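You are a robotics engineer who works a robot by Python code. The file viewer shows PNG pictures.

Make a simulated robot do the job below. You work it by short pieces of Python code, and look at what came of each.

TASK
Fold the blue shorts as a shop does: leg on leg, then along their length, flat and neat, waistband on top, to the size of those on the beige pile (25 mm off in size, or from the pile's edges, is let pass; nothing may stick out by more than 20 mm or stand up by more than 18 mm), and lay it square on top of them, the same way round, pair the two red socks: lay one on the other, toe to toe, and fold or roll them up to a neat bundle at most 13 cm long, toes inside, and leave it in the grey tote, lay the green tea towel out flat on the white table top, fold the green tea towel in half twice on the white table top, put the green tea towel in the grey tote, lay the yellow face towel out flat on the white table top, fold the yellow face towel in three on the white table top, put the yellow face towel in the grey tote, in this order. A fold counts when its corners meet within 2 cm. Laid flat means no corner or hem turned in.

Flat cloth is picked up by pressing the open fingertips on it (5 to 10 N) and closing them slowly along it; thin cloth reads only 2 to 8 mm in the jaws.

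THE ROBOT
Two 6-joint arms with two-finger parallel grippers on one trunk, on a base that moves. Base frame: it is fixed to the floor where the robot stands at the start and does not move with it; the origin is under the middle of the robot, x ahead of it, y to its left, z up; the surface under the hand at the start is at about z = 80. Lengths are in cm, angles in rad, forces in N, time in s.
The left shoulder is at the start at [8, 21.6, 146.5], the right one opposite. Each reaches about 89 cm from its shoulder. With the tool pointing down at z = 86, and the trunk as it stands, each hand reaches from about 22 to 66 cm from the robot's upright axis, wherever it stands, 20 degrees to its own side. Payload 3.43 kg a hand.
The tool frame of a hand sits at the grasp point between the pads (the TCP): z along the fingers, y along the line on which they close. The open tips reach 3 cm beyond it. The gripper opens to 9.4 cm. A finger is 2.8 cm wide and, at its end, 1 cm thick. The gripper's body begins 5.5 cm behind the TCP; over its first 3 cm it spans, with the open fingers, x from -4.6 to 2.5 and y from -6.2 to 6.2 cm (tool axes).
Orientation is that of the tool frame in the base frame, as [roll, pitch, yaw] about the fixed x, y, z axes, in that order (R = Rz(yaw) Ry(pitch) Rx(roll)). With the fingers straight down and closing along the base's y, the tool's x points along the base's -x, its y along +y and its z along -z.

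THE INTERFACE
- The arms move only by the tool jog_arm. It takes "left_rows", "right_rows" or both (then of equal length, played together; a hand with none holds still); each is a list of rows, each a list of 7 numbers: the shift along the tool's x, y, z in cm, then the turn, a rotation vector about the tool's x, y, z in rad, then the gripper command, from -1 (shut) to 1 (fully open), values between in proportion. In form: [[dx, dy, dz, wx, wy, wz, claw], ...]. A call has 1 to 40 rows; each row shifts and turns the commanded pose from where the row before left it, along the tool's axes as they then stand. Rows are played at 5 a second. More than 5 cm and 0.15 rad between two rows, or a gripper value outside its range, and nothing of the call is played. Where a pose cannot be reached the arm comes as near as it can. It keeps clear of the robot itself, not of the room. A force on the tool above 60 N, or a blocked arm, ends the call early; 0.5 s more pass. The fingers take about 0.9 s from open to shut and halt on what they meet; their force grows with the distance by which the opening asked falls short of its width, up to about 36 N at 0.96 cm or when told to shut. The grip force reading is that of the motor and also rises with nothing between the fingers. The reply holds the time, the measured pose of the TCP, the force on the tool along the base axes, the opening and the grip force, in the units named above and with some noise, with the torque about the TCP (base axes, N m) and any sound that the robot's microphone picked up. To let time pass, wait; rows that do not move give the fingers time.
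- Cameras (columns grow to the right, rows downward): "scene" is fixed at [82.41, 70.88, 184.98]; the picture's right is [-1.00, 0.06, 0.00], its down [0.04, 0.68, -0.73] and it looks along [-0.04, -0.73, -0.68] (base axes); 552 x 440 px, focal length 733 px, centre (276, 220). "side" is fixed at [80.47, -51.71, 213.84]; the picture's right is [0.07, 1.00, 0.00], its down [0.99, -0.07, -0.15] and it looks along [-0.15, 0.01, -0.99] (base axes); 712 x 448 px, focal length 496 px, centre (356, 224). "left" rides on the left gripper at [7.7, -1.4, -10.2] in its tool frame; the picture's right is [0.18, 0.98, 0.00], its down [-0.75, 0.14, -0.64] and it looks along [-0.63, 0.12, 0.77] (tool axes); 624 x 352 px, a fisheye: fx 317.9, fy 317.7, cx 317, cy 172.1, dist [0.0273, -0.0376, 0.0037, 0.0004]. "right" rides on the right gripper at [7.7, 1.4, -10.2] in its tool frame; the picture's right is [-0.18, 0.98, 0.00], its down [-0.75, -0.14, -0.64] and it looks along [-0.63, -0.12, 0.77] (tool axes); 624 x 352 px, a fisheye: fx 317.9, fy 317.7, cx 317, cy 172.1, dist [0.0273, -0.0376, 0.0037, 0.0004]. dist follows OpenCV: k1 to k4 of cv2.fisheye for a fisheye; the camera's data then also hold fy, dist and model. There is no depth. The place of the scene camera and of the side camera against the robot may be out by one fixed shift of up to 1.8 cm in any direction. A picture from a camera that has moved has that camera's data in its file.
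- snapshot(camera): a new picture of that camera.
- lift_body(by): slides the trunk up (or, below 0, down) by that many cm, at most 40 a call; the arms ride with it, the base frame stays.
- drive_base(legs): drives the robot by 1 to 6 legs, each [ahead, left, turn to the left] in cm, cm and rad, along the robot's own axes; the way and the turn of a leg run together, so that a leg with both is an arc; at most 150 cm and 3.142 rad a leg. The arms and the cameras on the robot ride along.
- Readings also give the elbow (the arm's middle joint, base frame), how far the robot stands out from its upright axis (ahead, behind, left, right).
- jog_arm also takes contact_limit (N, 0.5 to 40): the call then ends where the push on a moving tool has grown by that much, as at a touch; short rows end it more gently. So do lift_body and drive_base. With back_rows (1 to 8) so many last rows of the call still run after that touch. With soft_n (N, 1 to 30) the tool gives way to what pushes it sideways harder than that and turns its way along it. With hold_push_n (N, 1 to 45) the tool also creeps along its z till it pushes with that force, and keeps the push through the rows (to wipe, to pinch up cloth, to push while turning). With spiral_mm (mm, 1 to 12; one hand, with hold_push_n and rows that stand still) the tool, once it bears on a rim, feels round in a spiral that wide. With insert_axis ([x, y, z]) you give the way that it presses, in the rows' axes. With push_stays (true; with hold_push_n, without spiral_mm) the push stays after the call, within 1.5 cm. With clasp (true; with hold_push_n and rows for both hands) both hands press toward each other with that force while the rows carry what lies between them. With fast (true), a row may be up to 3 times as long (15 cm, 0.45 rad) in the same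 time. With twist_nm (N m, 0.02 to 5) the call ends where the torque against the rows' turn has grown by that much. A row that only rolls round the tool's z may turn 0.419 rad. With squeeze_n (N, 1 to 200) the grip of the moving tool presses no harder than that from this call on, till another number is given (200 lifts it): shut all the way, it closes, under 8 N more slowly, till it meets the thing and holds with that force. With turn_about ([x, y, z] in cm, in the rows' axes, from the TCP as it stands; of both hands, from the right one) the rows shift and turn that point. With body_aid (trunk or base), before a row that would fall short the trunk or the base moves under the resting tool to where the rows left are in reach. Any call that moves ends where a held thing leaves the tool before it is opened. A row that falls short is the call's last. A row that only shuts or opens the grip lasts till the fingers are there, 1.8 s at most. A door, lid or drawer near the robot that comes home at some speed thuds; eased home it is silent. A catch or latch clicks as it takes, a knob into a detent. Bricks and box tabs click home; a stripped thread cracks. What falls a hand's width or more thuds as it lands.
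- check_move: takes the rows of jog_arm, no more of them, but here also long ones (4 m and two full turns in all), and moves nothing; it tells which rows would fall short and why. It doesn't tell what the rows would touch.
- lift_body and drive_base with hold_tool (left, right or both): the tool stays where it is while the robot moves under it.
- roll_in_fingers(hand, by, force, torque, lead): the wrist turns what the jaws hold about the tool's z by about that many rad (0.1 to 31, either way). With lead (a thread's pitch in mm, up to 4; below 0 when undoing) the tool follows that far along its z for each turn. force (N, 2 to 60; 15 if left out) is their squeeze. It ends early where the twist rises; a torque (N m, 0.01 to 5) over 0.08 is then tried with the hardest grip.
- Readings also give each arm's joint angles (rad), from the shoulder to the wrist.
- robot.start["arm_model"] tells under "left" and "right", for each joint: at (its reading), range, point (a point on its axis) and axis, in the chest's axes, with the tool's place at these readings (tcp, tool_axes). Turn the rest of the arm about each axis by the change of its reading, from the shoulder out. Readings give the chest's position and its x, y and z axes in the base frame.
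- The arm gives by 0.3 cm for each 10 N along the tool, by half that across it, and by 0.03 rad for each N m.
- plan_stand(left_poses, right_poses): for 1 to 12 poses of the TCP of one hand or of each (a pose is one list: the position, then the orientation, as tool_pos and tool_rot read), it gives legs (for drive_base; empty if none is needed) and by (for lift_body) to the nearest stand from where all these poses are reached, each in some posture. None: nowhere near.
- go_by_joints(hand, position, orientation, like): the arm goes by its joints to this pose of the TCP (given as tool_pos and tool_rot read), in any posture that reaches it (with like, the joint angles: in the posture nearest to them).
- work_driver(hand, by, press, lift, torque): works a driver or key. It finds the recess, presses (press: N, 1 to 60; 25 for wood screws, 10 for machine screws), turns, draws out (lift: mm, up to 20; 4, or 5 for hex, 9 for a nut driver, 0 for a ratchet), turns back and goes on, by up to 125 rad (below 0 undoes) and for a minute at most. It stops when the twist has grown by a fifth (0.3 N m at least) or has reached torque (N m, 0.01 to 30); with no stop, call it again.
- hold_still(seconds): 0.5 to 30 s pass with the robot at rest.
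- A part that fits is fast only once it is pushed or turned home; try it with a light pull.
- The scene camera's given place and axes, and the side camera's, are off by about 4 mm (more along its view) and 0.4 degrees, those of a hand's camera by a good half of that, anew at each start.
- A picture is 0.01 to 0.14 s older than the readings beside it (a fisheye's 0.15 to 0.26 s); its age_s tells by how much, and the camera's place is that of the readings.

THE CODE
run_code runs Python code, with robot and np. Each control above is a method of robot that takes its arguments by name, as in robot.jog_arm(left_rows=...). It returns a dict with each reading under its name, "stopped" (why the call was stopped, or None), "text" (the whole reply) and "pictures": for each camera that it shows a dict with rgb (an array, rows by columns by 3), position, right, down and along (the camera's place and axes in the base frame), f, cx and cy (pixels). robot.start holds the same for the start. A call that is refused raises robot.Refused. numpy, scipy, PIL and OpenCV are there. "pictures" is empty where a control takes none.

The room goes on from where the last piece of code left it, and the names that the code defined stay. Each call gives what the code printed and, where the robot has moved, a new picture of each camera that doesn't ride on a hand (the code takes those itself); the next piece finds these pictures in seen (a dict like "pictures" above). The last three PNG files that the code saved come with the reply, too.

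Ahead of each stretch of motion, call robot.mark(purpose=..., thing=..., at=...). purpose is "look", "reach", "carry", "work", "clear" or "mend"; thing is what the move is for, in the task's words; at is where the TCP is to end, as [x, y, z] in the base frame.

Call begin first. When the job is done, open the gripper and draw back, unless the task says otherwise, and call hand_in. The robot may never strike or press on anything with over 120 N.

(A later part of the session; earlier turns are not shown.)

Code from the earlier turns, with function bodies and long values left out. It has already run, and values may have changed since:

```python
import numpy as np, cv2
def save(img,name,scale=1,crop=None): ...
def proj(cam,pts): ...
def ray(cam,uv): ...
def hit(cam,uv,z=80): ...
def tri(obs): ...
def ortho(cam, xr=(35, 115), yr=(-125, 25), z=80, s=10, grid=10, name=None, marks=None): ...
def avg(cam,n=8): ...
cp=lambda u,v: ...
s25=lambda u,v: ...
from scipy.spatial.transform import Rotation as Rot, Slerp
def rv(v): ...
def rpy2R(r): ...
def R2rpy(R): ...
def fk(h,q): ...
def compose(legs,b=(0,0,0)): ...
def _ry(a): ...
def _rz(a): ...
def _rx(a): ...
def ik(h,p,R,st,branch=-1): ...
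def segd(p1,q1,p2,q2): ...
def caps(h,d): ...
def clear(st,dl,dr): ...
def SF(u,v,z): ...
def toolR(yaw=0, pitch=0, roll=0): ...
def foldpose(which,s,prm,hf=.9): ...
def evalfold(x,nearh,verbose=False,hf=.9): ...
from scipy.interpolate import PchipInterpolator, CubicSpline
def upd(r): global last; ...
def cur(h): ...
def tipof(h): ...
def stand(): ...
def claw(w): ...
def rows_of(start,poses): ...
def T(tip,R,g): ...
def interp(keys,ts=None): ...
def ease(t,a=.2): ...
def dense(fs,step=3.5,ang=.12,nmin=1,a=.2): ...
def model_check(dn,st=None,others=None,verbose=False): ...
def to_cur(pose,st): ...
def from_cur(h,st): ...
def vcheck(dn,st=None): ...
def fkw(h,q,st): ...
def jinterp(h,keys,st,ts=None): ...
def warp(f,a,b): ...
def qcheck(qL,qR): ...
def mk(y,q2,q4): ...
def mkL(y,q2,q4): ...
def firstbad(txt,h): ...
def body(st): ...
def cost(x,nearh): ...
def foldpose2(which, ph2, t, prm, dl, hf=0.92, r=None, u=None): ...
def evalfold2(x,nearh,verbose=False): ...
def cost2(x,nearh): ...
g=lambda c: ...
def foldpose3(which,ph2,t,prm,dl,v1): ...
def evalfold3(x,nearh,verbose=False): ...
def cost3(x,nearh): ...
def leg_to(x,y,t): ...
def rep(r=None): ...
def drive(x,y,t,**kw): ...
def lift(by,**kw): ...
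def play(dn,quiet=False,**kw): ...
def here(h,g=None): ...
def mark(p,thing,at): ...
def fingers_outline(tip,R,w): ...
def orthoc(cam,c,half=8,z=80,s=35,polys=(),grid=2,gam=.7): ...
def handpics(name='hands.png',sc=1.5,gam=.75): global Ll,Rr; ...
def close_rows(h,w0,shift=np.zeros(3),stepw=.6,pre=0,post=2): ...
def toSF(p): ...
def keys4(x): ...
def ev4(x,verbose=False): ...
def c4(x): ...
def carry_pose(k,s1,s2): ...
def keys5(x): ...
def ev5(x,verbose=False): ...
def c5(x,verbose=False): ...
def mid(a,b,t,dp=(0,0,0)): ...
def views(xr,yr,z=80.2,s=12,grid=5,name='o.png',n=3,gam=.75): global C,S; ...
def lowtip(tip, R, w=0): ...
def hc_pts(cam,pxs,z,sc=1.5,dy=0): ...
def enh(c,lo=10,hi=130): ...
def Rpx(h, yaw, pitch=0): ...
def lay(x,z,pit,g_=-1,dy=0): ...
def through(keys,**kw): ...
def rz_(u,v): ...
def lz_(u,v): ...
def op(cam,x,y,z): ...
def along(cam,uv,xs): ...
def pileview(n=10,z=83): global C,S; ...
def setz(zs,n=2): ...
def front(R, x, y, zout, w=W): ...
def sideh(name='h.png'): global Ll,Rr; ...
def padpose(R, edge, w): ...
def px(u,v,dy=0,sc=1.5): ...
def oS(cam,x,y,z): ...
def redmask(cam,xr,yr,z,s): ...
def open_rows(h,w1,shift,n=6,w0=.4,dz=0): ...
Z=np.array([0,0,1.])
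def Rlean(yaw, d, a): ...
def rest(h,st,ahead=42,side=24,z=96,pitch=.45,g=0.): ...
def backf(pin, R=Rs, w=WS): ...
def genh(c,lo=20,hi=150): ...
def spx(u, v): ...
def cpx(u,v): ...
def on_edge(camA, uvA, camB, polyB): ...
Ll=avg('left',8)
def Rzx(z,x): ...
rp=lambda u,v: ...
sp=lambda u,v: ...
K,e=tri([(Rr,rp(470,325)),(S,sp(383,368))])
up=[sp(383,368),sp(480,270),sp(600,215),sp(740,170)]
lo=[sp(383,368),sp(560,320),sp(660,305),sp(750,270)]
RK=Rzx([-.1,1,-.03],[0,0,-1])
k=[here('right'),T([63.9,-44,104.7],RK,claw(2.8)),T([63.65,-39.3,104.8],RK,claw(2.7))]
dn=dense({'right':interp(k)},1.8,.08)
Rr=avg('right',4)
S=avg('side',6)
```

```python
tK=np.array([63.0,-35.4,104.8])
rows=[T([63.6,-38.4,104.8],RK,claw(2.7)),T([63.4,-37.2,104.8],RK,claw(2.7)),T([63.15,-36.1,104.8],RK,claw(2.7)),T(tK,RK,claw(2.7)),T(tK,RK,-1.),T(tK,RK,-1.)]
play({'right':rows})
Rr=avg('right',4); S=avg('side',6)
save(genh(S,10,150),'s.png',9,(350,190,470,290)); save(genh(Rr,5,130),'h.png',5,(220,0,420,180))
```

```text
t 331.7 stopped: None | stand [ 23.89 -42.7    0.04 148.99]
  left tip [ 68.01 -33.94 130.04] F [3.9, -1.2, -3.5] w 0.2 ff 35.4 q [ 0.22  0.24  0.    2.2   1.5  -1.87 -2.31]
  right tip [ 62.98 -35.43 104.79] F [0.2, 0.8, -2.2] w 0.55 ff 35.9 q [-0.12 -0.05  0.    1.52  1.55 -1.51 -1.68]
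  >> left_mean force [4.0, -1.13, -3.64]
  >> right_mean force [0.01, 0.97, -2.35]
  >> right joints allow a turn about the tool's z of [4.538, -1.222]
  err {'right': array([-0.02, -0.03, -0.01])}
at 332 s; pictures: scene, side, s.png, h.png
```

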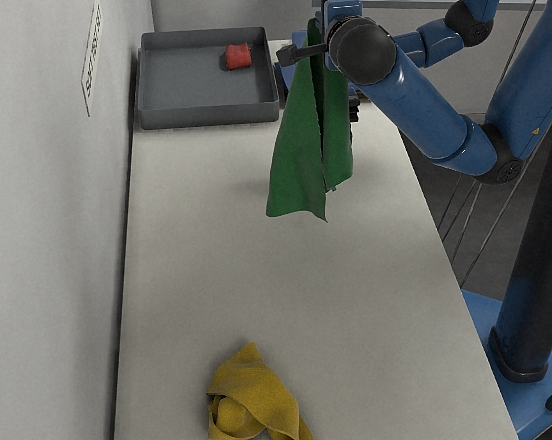

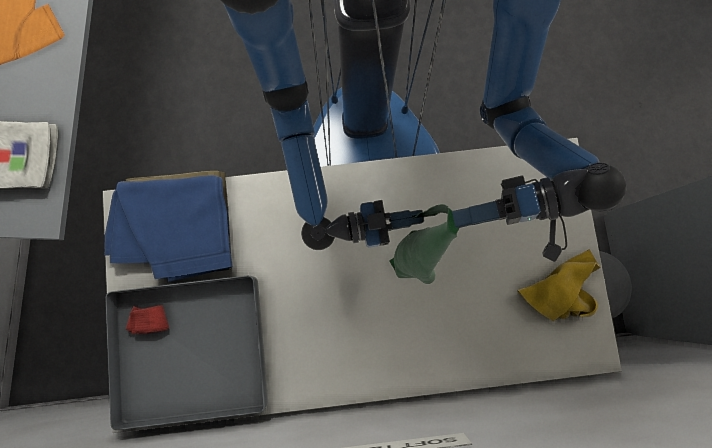

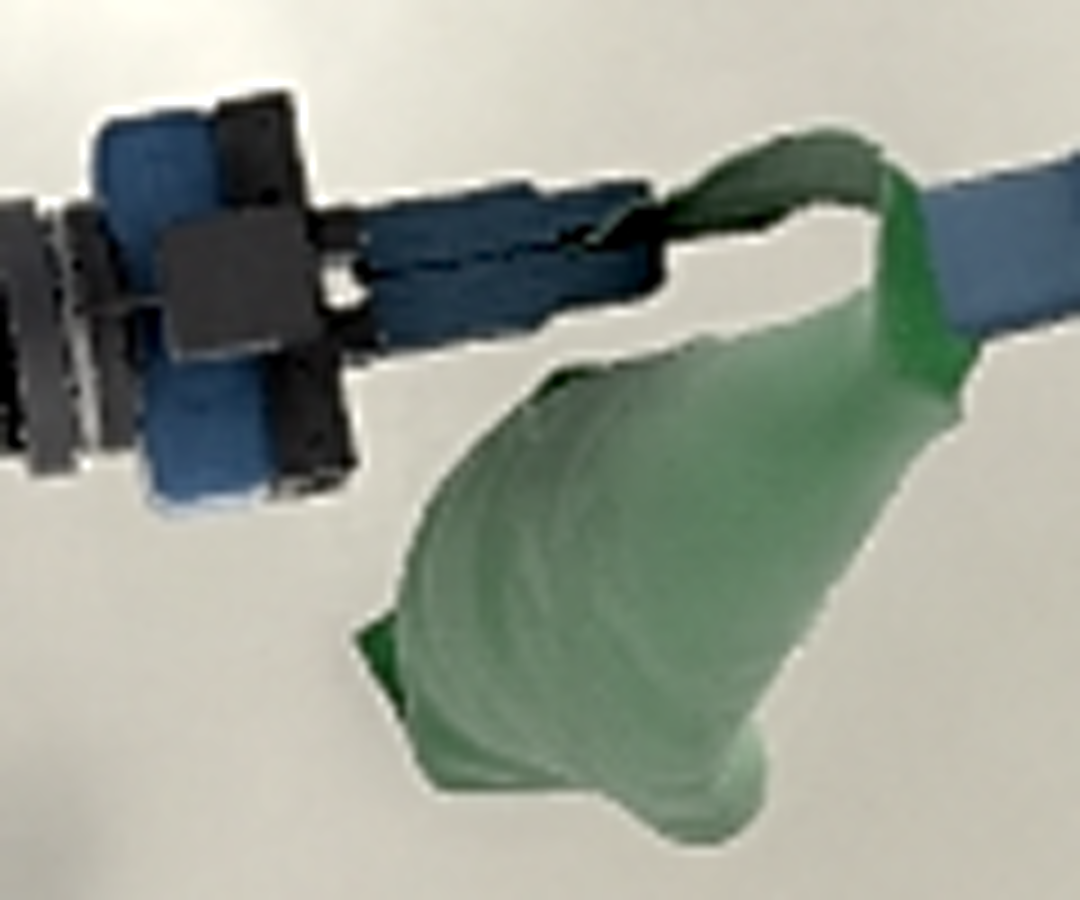

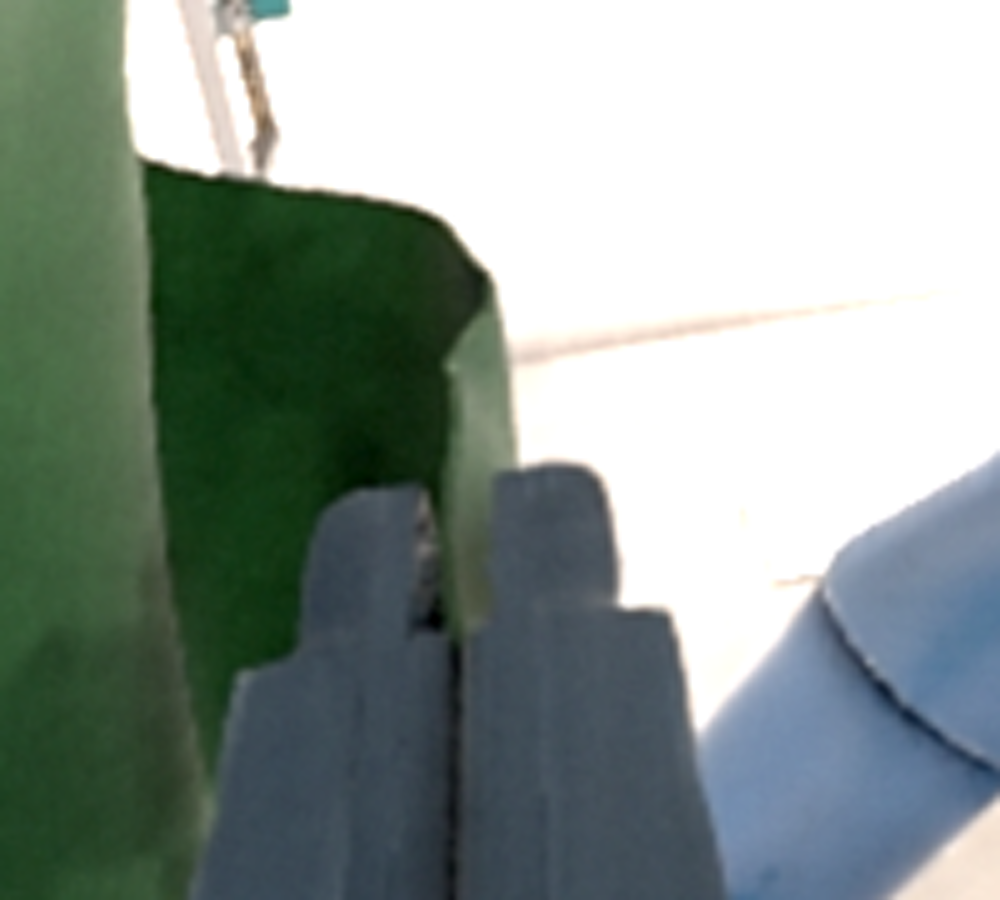

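```python
TA=.047; U=np.array([np.cos(TA),np.sin(TA),0]); V=np.array([-np.sin(TA),np.cos(TA),0])
def pair_path(keys):
    # keys: list of (tipL,RL,tipR,RR); the span between the tips is eased, never longer than at the keys
    n=len(keys); ts=np.linspace(0,1,n)
    M=PchipInterpolator(ts,[(np.asarray(k[0])+np.asarray(k[2]))/2 for k in keys]); Dv=PchipInterpolator(ts,[np.asarray(k[0])-np.asarray(k[2]) for k in keys])
    Ln=PchipInterpolator(ts,[np.linalg.norm(np.asarray(k[0])-np.asarray(k[2])) for k in keys])
    sl={h:Slerp(ts,Rot.from_matrix([k[i] for k in keys])) for h,i in (('left',1),('right',3))}
    def mk(h,sg):
        def f(t):
            t=float(np.clip(t,0,1)); d=Dv(t); d=d/np.linalg.norm(d)*Ln(t); return T(M(t)+sg*d/2,sl[h](t).as_matrix(),-1.)
        return f
    return {'left':mk('left',1),'right':mk('right',-1)}
def pk(): return (tipof('left'),cur('left')[1],tipof('right'),cur('right')[1])
M1=np.array([83,-41.5,128.]); SP=25.3
RLs=Rpx('left',TA-.6,1.15); RRs=Rpx('right',TA+.25,1.15)
Mm=np.array([73,-38.5,123.]); dm=np.array([.08,.72,.69]); dm=dm/np.linalg.norm(dm)*24.3
keys=[pk(),(Mm+dm/2,Rpx('left',-1.0,1.22),Mm-dm/2,mid(here('right'),(0*Z,RRs,0),.5)[1]),(M1+V*SP/2,RLs,M1-V*SP/2,RRs)]
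dn=dense(pair_path(keys),2.0,.09); print(len(dn['left']),model_check(dn)); tx=vcheck(dn); print(tx[:400])
if 'short' not in tx:
    mark('work','green tea towel',M1-V*SP/2); play(dn)
    handpics(); S=avg('side',3); C=avg('scene',3); save(g(C),'c.png',2.4)
```

```text
25 ((np.float64(0.14), 'left', 0, array([ 0.22,  0.24,  0.  ,  2.2 ,  1.5 , -1.87, -2.31]), np.float64(-30.6)), (np.float64(9.5), 'Rfa-col', 7))
every row is in reach
t 337.2 stopped: None | stand [ 23.88 -42.69   0.04 148.99]
  left tip [ 82.43 -28.96 128.06] F [2.8, -0.8, 0.9] w 0.2 ff 35.4 q [ 0.05  0.22  0.    2.29  0.58 -1.46 -1.94]
  right tip [ 83.69 -54.08 127.97] F [-0.7, -1.4, 0.3] w 0.2 ff 36.0 q [-0.08  0.16  0.    2.37  0.17 -1.39 -1.68]
  >> left joints allow a turn about the tool's z of [1.047, -4.887]
  >> right joints allow a turn about the tool's z of [4.538, -1.222]
  err {'left': array([ 0.02, -0.1 ,  0.05]), 'right': array([ 0.1 ,  0.05, -0.03])}
at 338 s; pictures: scene, side, hands.png, c.png
```

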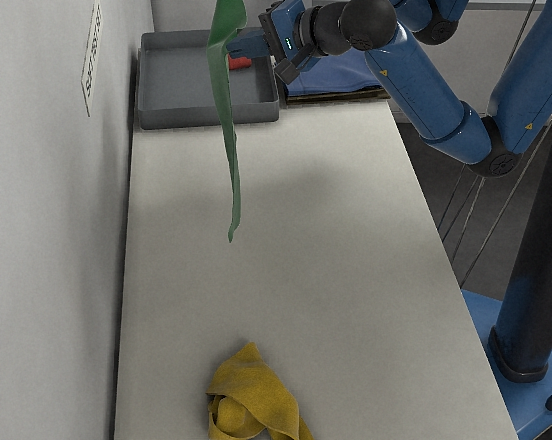

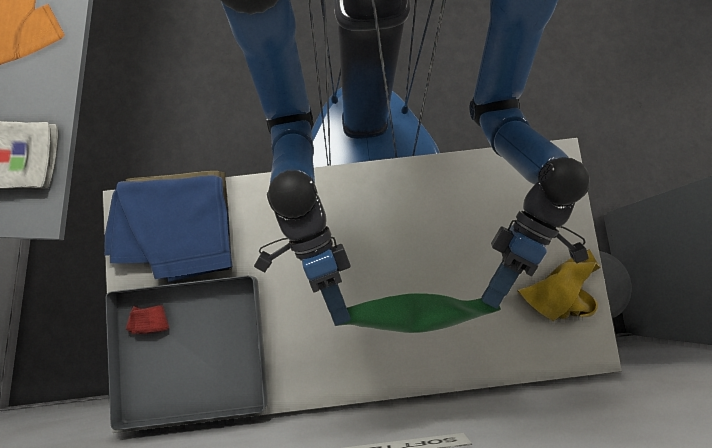

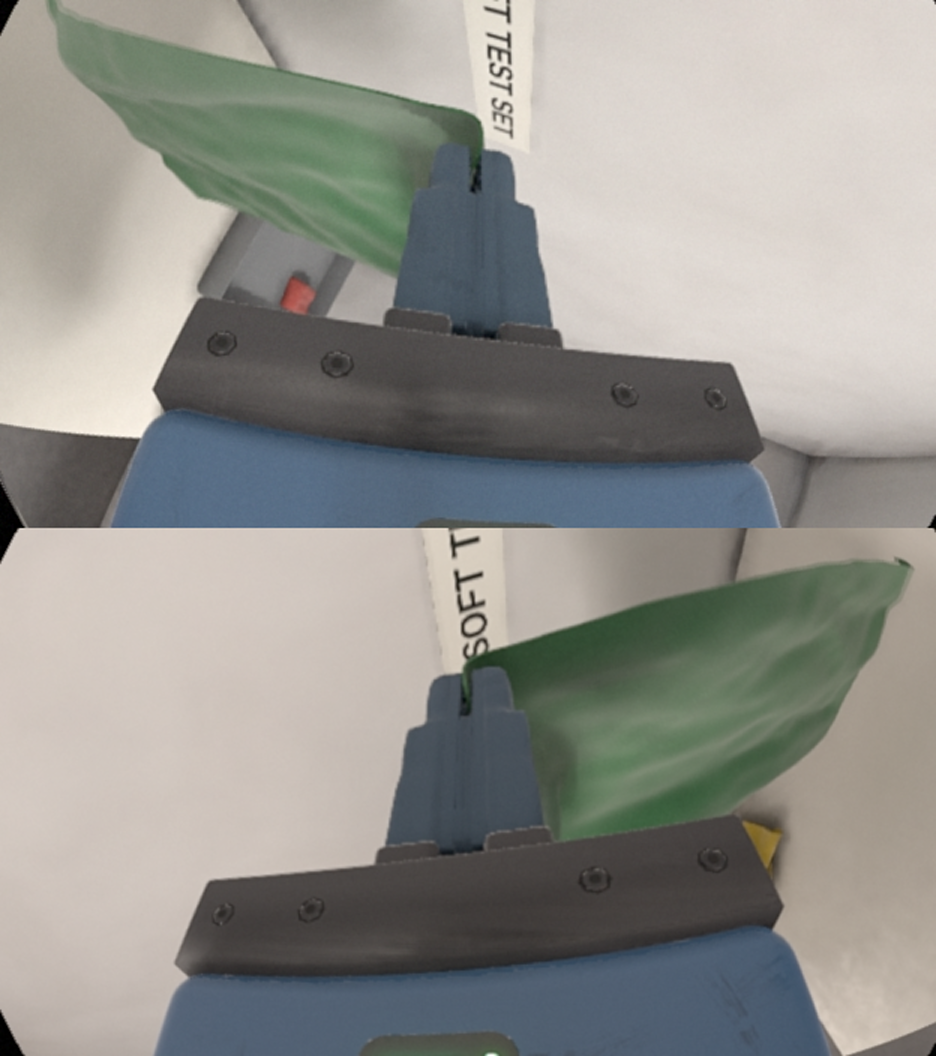

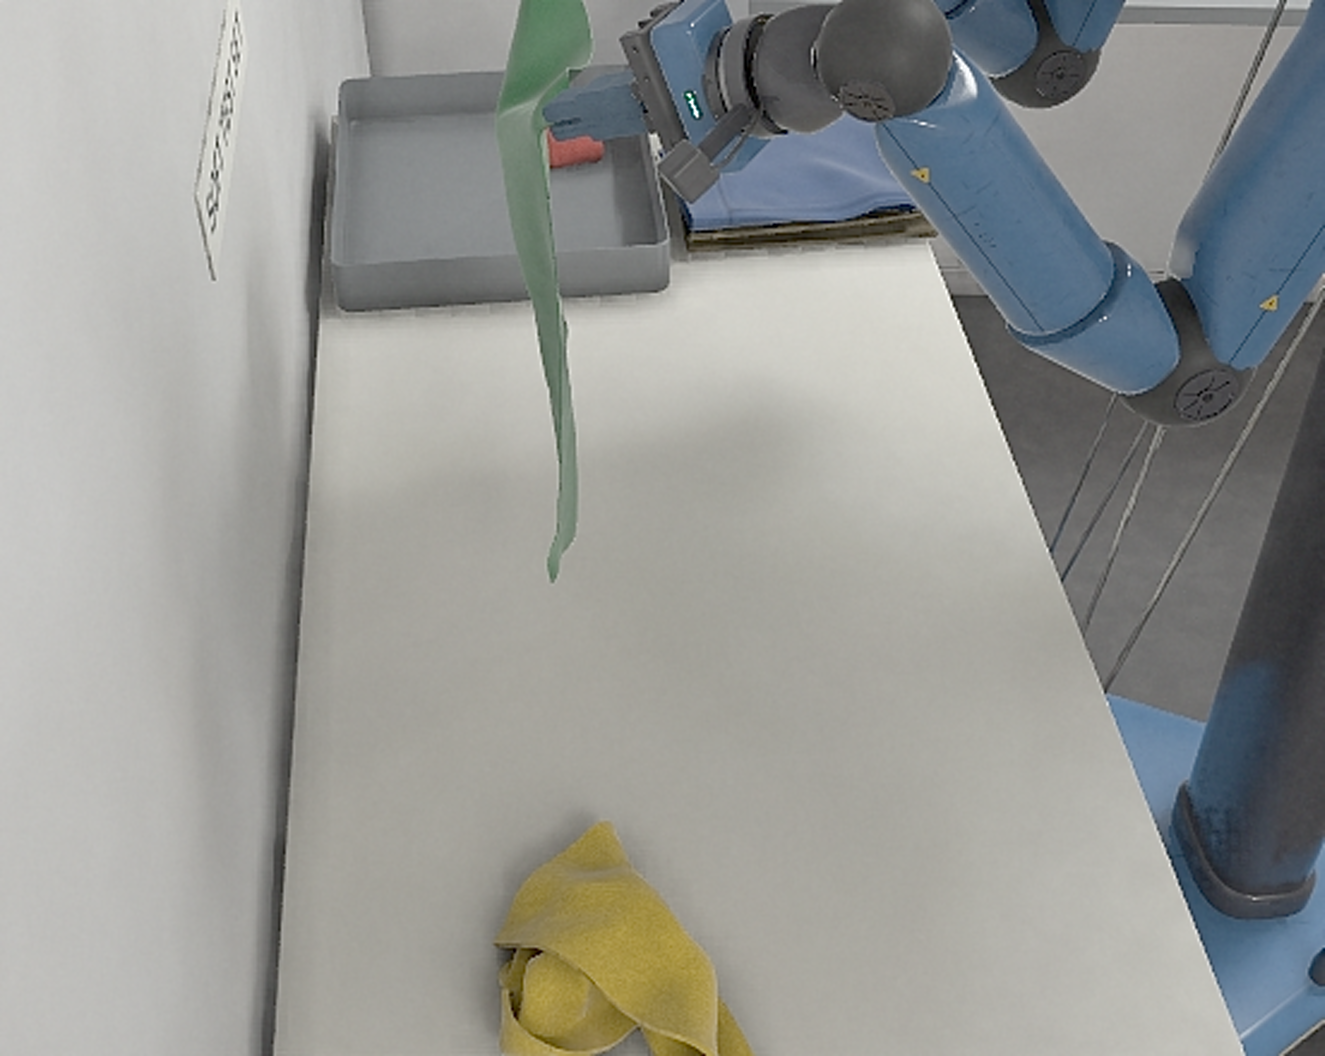

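```python
print(tri([(C,px(553,581,0,2.4)),(Ll,px(50,3))]))
for z in (86,88,90,92): print(z,hit(C,px(553,581,0,2.4),z).round(1),hit(Rr,px(912,568,528),z).round(1))
S=avg('side',6); save(genh(S,10,150),'s.png',7,(320,270,520,350))
for p in (.7,.9,1.1):
  for x in (52,56):
    m=np.array([x,-42.,81.6]); kk={'left':[T(m+V*13,Rpx('left',TA-.5,p),-1)],'right':[T(m-V*13,Rpx('right',TA+.25,p),-1)]}; print(p,x,model_check(kk))
```

```text
(array([ 85.15086718, -27.80603634,  87.82119198]), [np.float64(0.11811195902627192), np.float64(0.11811195902628148)])
86 [ 85.1 -29.6  86. ] [ 84.3 -53.   86. ]
88 [ 85.  -27.6  88. ] [ 83.8 -53.5  88. ]
90 [ 85.  -25.5  90. ] [ 83.4 -54.1  90. ]
92 [ 84.9 -23.5  92. ] [ 82.9 -54.6  92. ]
0.7 52 ((np.float64(0.32), 'right', 0, array([-0.65, -0.66,  0.  ,  1.73, -0.57, -0.48, -0.74]), np.float64(-18.4)), (np.float64(9.2), 'Lfa-col', 0))
0.7 56 ((np.float64(0.57), 'right', 0, array([-0.4 , -0.58,  0.  ,  1.7 , -0.23, -0.44, -1.25]), np.float64(-17.8)), (np.float64(8.7), 'Lfa-col', 0))
0.9 52 ((np.float64(-0.1), 'left', 0, array([-0.08, -0.66,  0.  ,  1.59,  1.35, -0.33,  3.11]), np.float64(-15.4)), (np.float64(7.9), 'Lfa-col', 0))
0.9 56 ((np.float64(-0.01), 'left', 0, array([-0.06, -0.58,  0.  ,  1.57,  1.19, -0.36, -3.01]), np.float64(-15.0)), (np.float64(7.7), 'Lfa-col', 0))
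1.1 52 ((np.float64(-0.62), 'right', 0, array([-1.59, -0.6 ,  0.  ,  1.4 , -1.36, -1.09,  0.66]), np.float64(-11.5)), (np.float64(-0.4), 'Lfa-col', 0))
1.1 56 ((np.float64(0.38), 'right', 0, array([-0.59, -0.56,  0.  ,  1.4 , -2.25, -0.38,  0.87]), np.float64(-11.4)), (np.float64(5.5), 'Lfa-col', 0))
at 338 s; pictures: s.png
```

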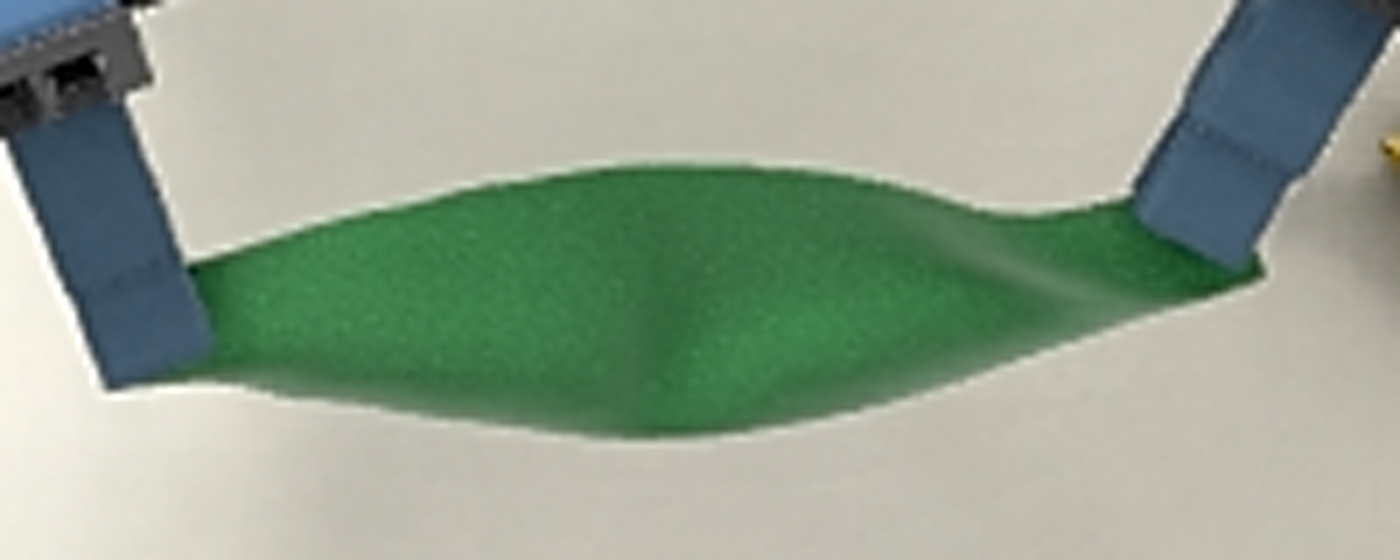

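```python
SP=25.9
def K2(u,z,pt,hl=-.55,hr=.25,y0=-42.,sp=None,x0=54.):
    m=np.array([x0,y0,0])+U*(u-x0)+Z*z; s=(sp or SP)/2
    return (m+V*s,Rpx('left',TA+hl,pt),m-V*s,Rpx('right',TA+hr,pt))
k1=[pk(),K2(93,126,1.15),K2(99,123,1.15)]
zf=lowtip([0,0,80.35],Rpx('left',0,.72),.2)[2]; print(zf)
k2=[k1[-1],K2(92.5,118.8,1.12),K2(83,109.7,1.0),K2(73.3,100.3,.9),K2(63.5,90.8,.8),K2(56.3,83.6,.73,-.5),K2(54,zf,.72,-.5)]
f1=pair_path(k1); dn1=dense(f1,2.2,.09)
# even pace along the second stretch
f2=pair_path(k2); tt=np.linspace(0,1,200); ss=np.r_[0,np.cumsum([np.linalg.norm(f2['left'](b)[0]-f2['left'](a)[0]) for a,b in zip(tt[:-1],tt[1:])])]
dn2=dense({h:(lambda t,f=f:f(np.interp(t*ss[-1],ss,tt))) for h,f in f2.items()},2.6,.09,a=.15)
dn={h:dn1[h]+dn2[h] for h in dn1}; print(len(dn['left']),model_check(dn)); tx=vcheck(dn) if len(dn['left'])<=40 else vcheck({h:o[::2] for h,o in dn.items()}); print(tx[:300])
if 'short' not in tx:
    mark('carry','green tea towel',dn['right'][-1][0]); play(dn)
    handpics(); views((44,104),(-66,-16),80.1,14,5)
```

```text
80.94344620477432
41 ((np.float64(0.21), 'right', 0, array([-0.07,  0.17,  0.  ,  2.36,  0.17, -1.38, -1.68]), np.float64(-35.2)), (np.float64(7.1), 'Lfa-col', 30))
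every row is in reach
t 347.7 stopped: None | stand [ 23.86 -42.71   0.04 148.99]
  left tip [ 53.4  -29.09  80.95] F [2.6, 0.2, 1.4] w 0.18 ff 36.5 q [-0.21 -0.6   0.    1.68  0.48 -0.41 -2.24]
  right tip [ 54.65 -54.89  80.91] F [0.3, -1.5, 2.7] w 0.2 ff 35.2 q [-0.52 -0.61  0.    1.68 -0.44 -0.4  -0.96]
  >> left joints allow a turn about the tool's z of [0.698, -5.236]
  >> right joints allow a turn about the tool's z of [4.014, -2.094]
  err {'left': array([ 0.01, -0.02,  0.  ]), 'right': array([ 0.04,  0.04, -0.03])}
at 348 s; pictures: scene, side, hands.png, o.png
```

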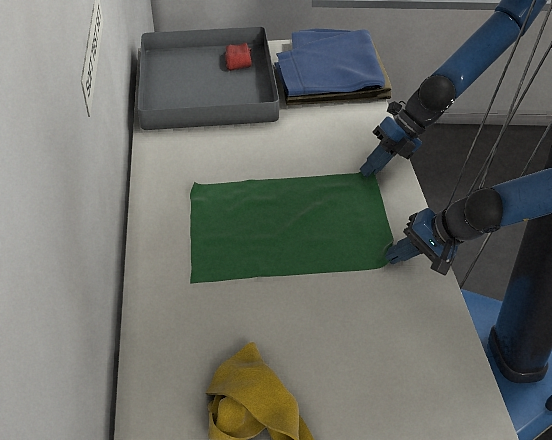

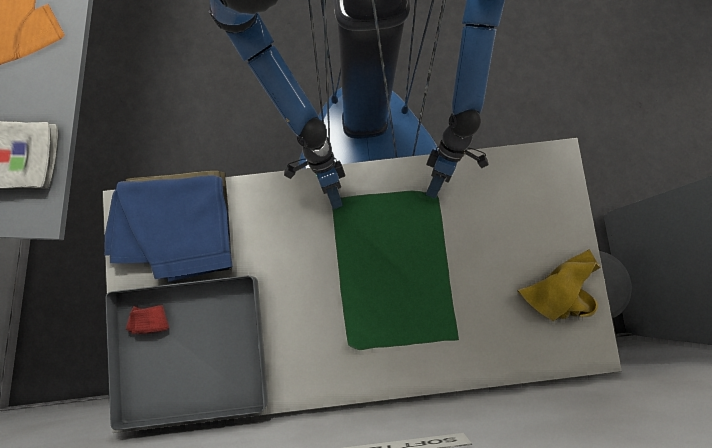

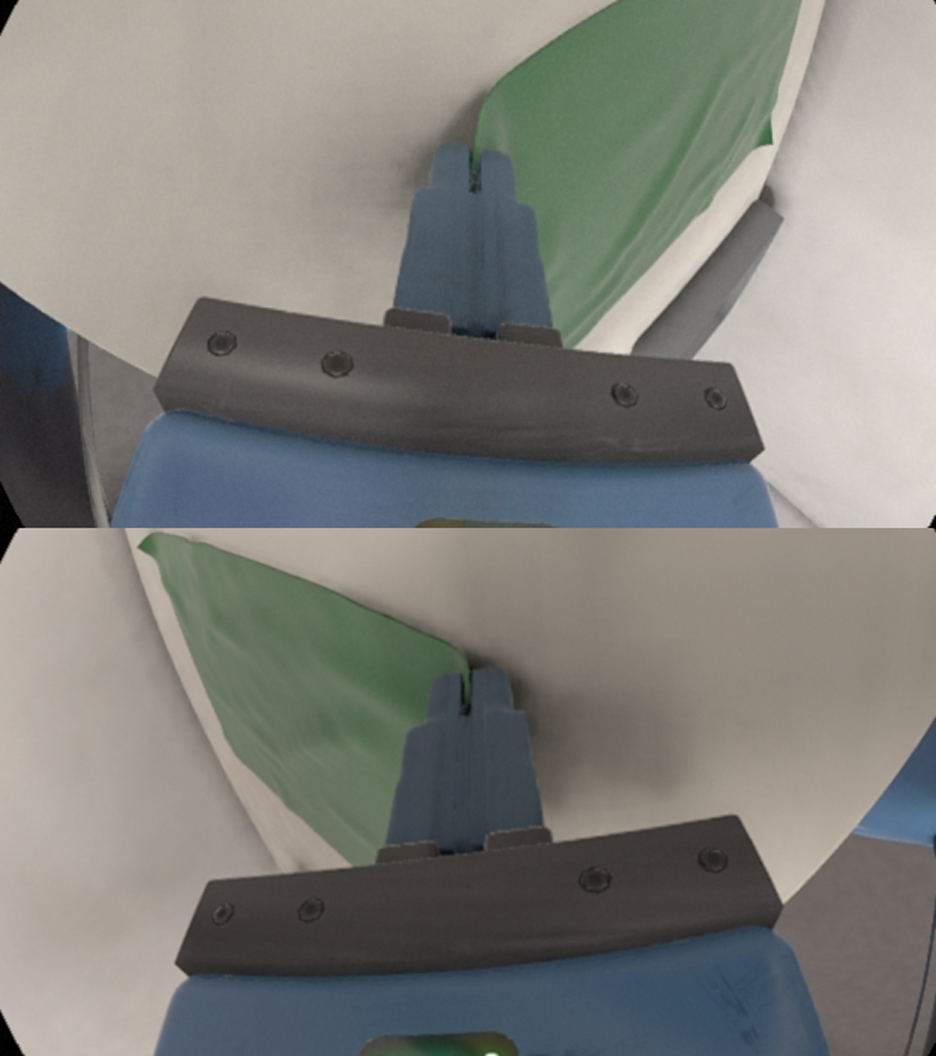

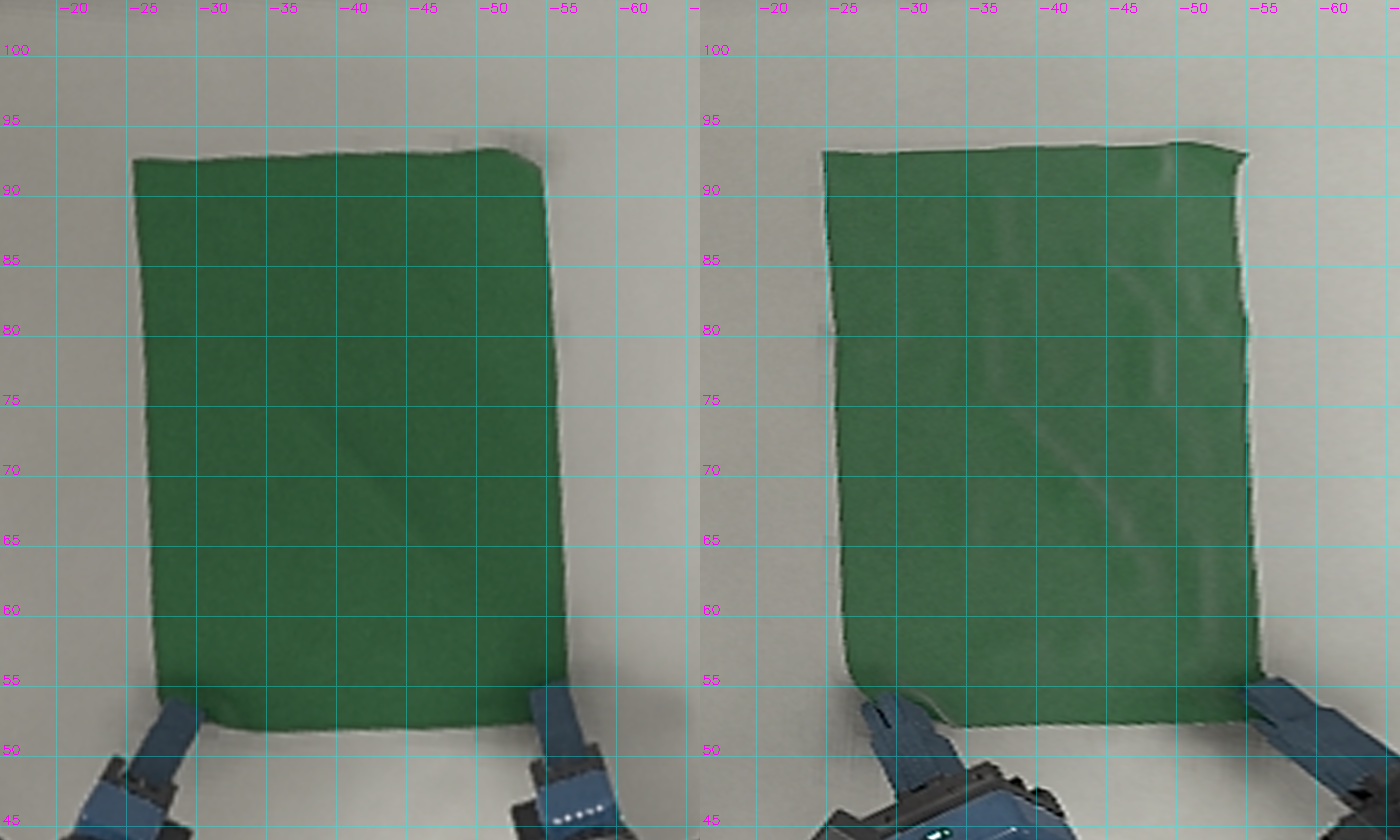

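```python
def slip_off(hs,w=2.0,back=4.0,up=3.0):
    dn={}
    for h in hs:
        p,R=cur(h); yu=R[:,1]*np.sign(R[2,1]); zt=R[:,2]; hb=-np.array([zt[0],zt[1],0]); hb/=np.linalg.norm(hb); p1=p+yu*(w/2-.1)
        dn[h]=[(p+yu*.3,R,claw(w*.7)),(p1,R,claw(w)),(p1+hb*.25*back,R,claw(w)),(p1+hb*.6*back+Z*.15*up,R,claw(w)),(p1+hb*.9*back+Z*.55*up,R,claw(w)),(p1+hb*back+Z*up,R,claw(w))]
    return dn
dn=slip_off(('left','right'),back=3.6); print(model_check(dn),vcheck(dn)[:200]); mark('clear','green tea towel',dn['right'][-1][0]); play(dn)
handpics(); views((44,104),(-66,-16),80.1,14,5,n=6)
```

```text
((np.float64(0.32), 'right', 5, array([-0.65, -0.73,  0.  ,  1.84, -0.55, -0.5 , -0.77]), np.float64(-21.2)), (np.float64(7.8), 'Lfa-col', 5)) every row is in reach
t 349.4 stopped: None | stand [ 23.85 -42.69   0.04 148.99]
  left tip [ 50.81 -27.74  84.55] F [1.0, -0.9, -0.6] w 1.98 ff 0.1 q [-0.03 -0.72  0.    1.84  0.63 -0.54 -2.48]
  right tip [ 51.85 -55.78  84.53] F [0.2, -1.1, 0.5] w 1.98 ff 0.1 q [-0.64 -0.73  0.    1.84 -0.54 -0.5  -0.79]
  >> left joints allow a turn about the tool's z of [0.524, -5.411]
  >> right joints allow a turn about the tool's z of [3.84, -2.269]
  err {'left': array([ 0.04,  0.09, -0.  ]), 'right': array([-0.01, -0.03,  0.03])}
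at 349 s; pictures: scene, side, hands.png, o.png
```

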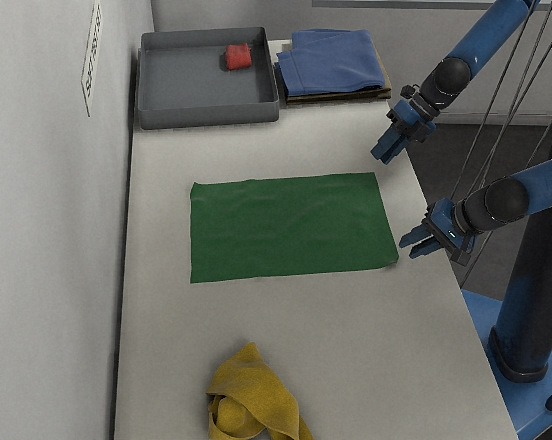

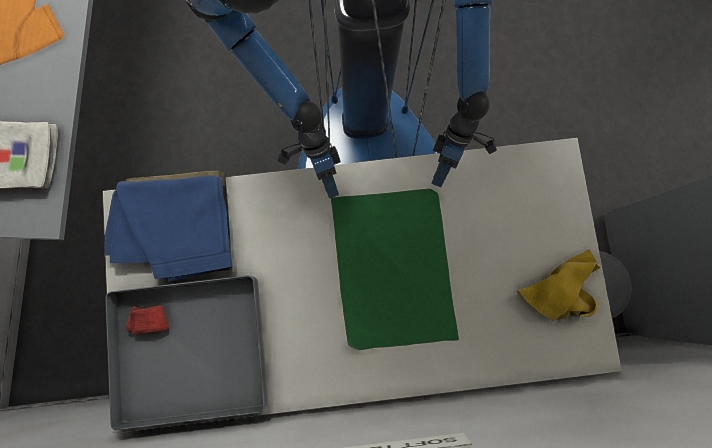

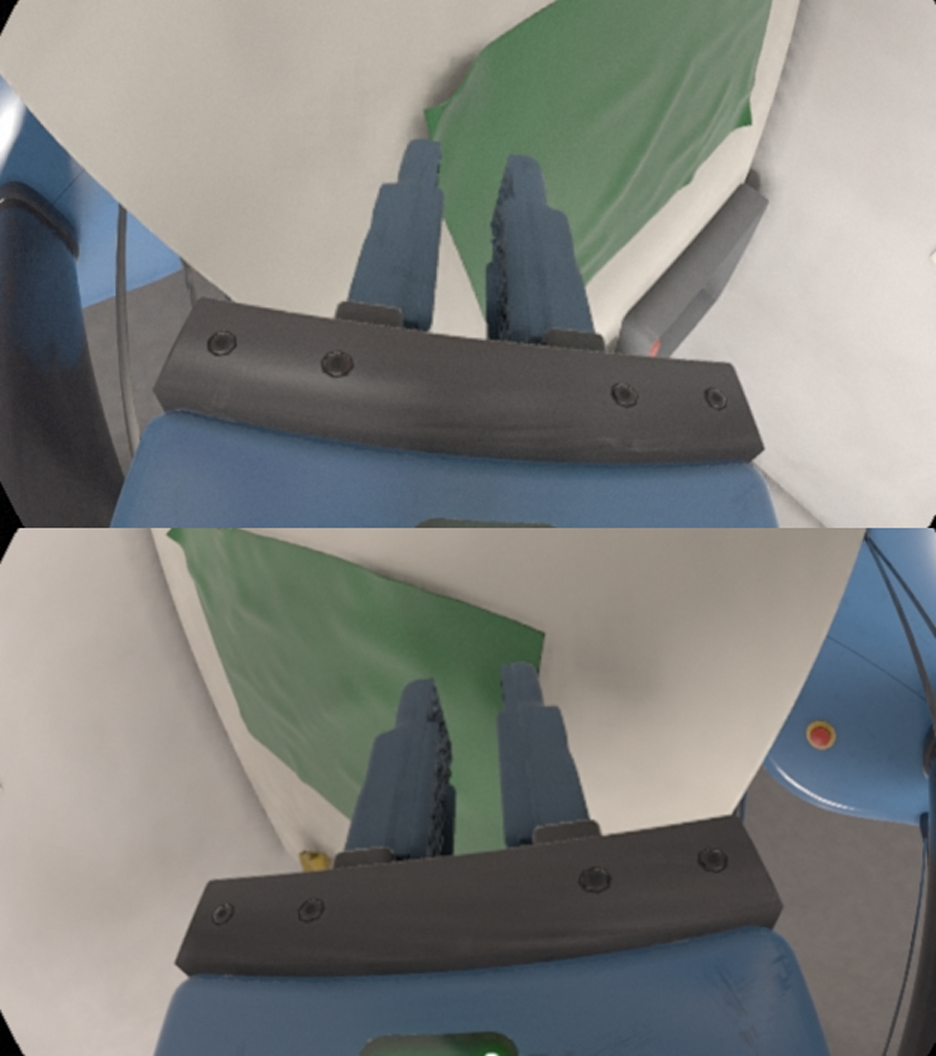

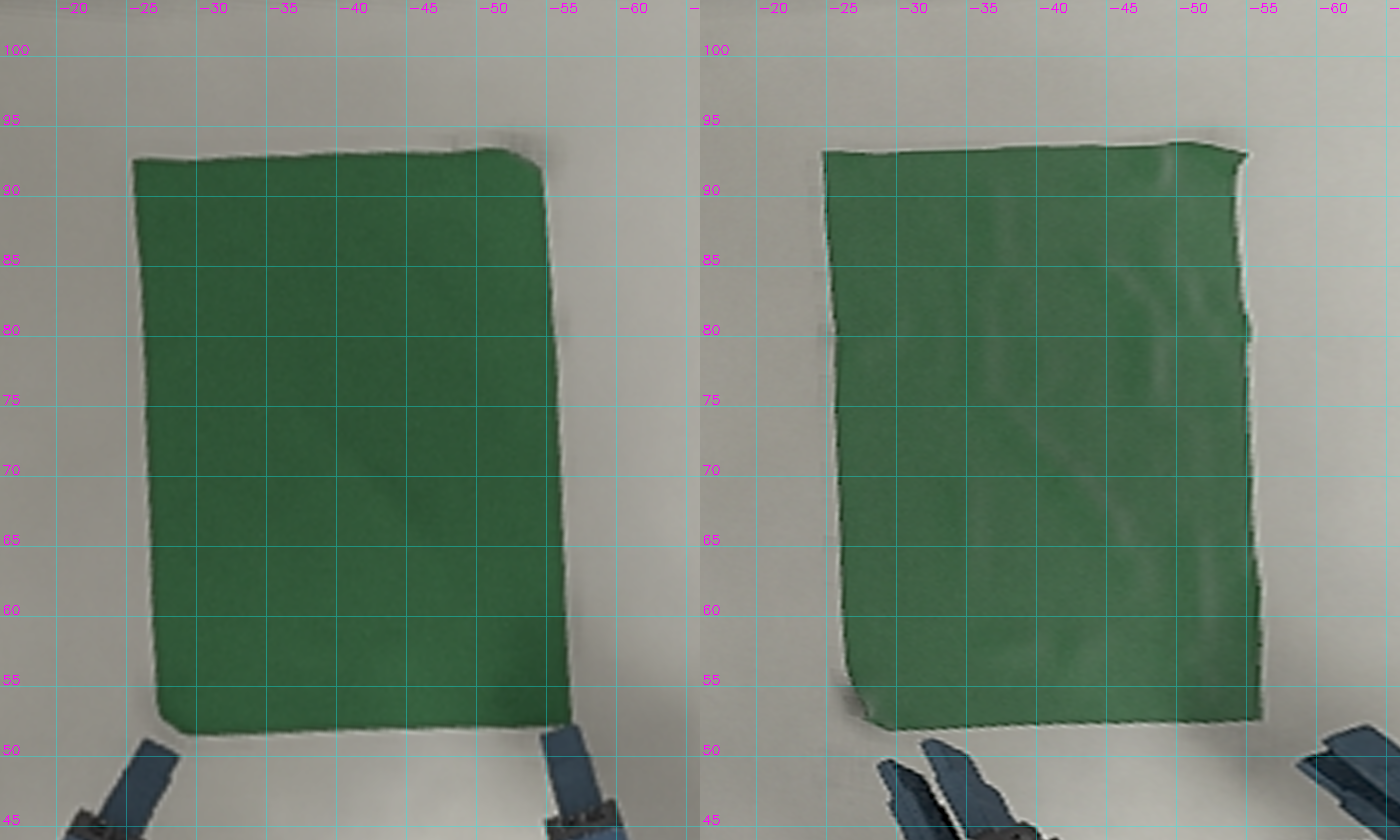

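```python
print(tri([(Ll,px(424,110)),(S,oS(S,52.4,-28.1,80.1))]))
print(tri([(Ll,px(751,125)),(Rr,px(167,533,528)),(C,oS(C,93.1,-55.1,80.1))]))
save(np.hstack([cv2.resize(genh(Ll,10,170)[20:120,250:350].astype(np.uint8),None,fx=7,fy=7,interpolation=cv2.INTER_CUBIC),cv2.resize(genh(C,10,130)[235:285,365:415].astype(np.uint8),None,fx=14,fy=14,interpolation=cv2.INTER_CUBIC)]),'h.png')
```

```text
(array([ 52.2238907 , -28.11184046,  79.76020926]), [np.float64(0.13393428837349408), np.float64(0.13393428837349208)])
(array([ 92.59049544, -53.72686033,  81.49869159]), [np.float64(0.5296122120889868), np.float64(0.30660020226324486), np.float64(0.4172879237716036)])
at 349 s; pictures: h.png
```

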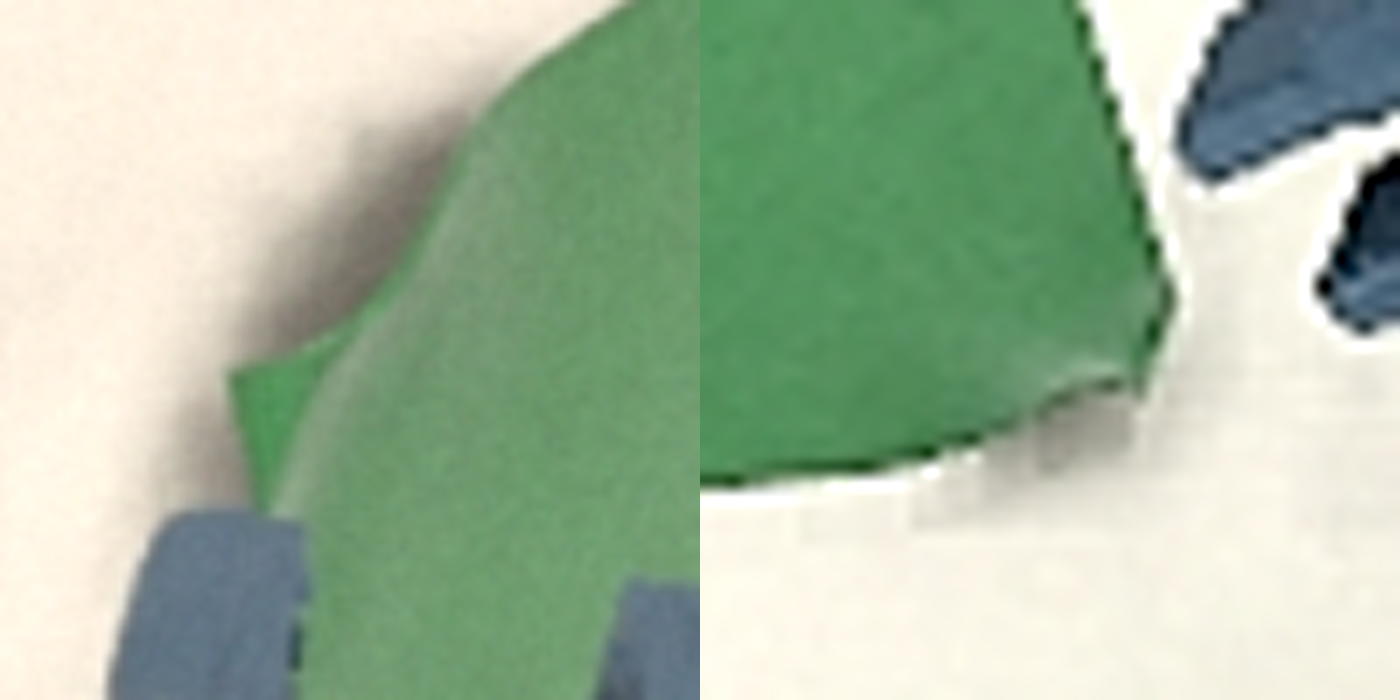

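```python
DG=np.array([np.cos(-.74),np.sin(-.74),0]); NLc=np.array([52.45,-28.25,0]); FRc=np.array([93.7,-54.6,0])
RLv=Rpx('left',-.74); RRv=Rpx('right',-.74,.3); dz=11
tL=NLc+DG*.4+Z*83.5; tR=lowtip(FRc-DG*4.3+Z*83.0,RRv)
st5=stand().copy(); st5[3]-=dz
print(model_check({'left':[T(tL-Z*3,RLv,-1)],'right':[T(lowtip(FRc+Z*80.2,RRv),RRv,-1)]},st5))
fs={}
for h,t,R in (('left',tL,RLv),('right',tR,RRv)):
    a=here(h); b=T(t+Z*dz,R,-1.); fs[h]=jinterp(h,[a,mid(a,b,.5,(0,0,1)),b],stand())
dn=dense(fs,3.2,.12); print(len(dn['left']),model_check(dn)); tx=vcheck(dn); print(tx[:300]); print(min((k[0]+3*k[1][:,2])[2] for h in dn for k in dn[h]))
if 'short' not in tx:
    mark('reach','green tea towel',tR+Z*3); play(dn,quiet=True); lift(-dz); handpics()
```

```text
((np.float64(0.09), 'right', 0, array([-0.2 ,  0.76,  0.  ,  0.56, -0.27, -1.16, -0.5 ]), np.float64(-0.9)), (np.float64(9.6), 'Lfa-col', 0))
26 ((np.float64(0.18), 'left', 25, array([-0.38, -0.34,  0.  ,  2.16, -0.  , -1.83, -1.97]), np.float64(-29.6)), (np.float64(7.5), 'Lfa-col', 0))
every row is in reach
84.05579041283403
t 356.8 stopped: None | stand [ 23.86 -42.7    0.04 138.02]
  left tip [ 52.81 -28.63  83.62] F [0.5, -0.5, -0.1] w 0.0 ff 28.1 q [-0.39 -0.33  0.    2.16 -0.   -1.84 -1.96]
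  right tip [ 90.49 -51.67  83.32] F [0.4, -0.5, 0.9] w 0.0 ff 27.8 q [-0.27  0.61  0.    0.94 -0.27 -1.4  -0.49]
at 357 s; pictures: scene, side, hands.png
```

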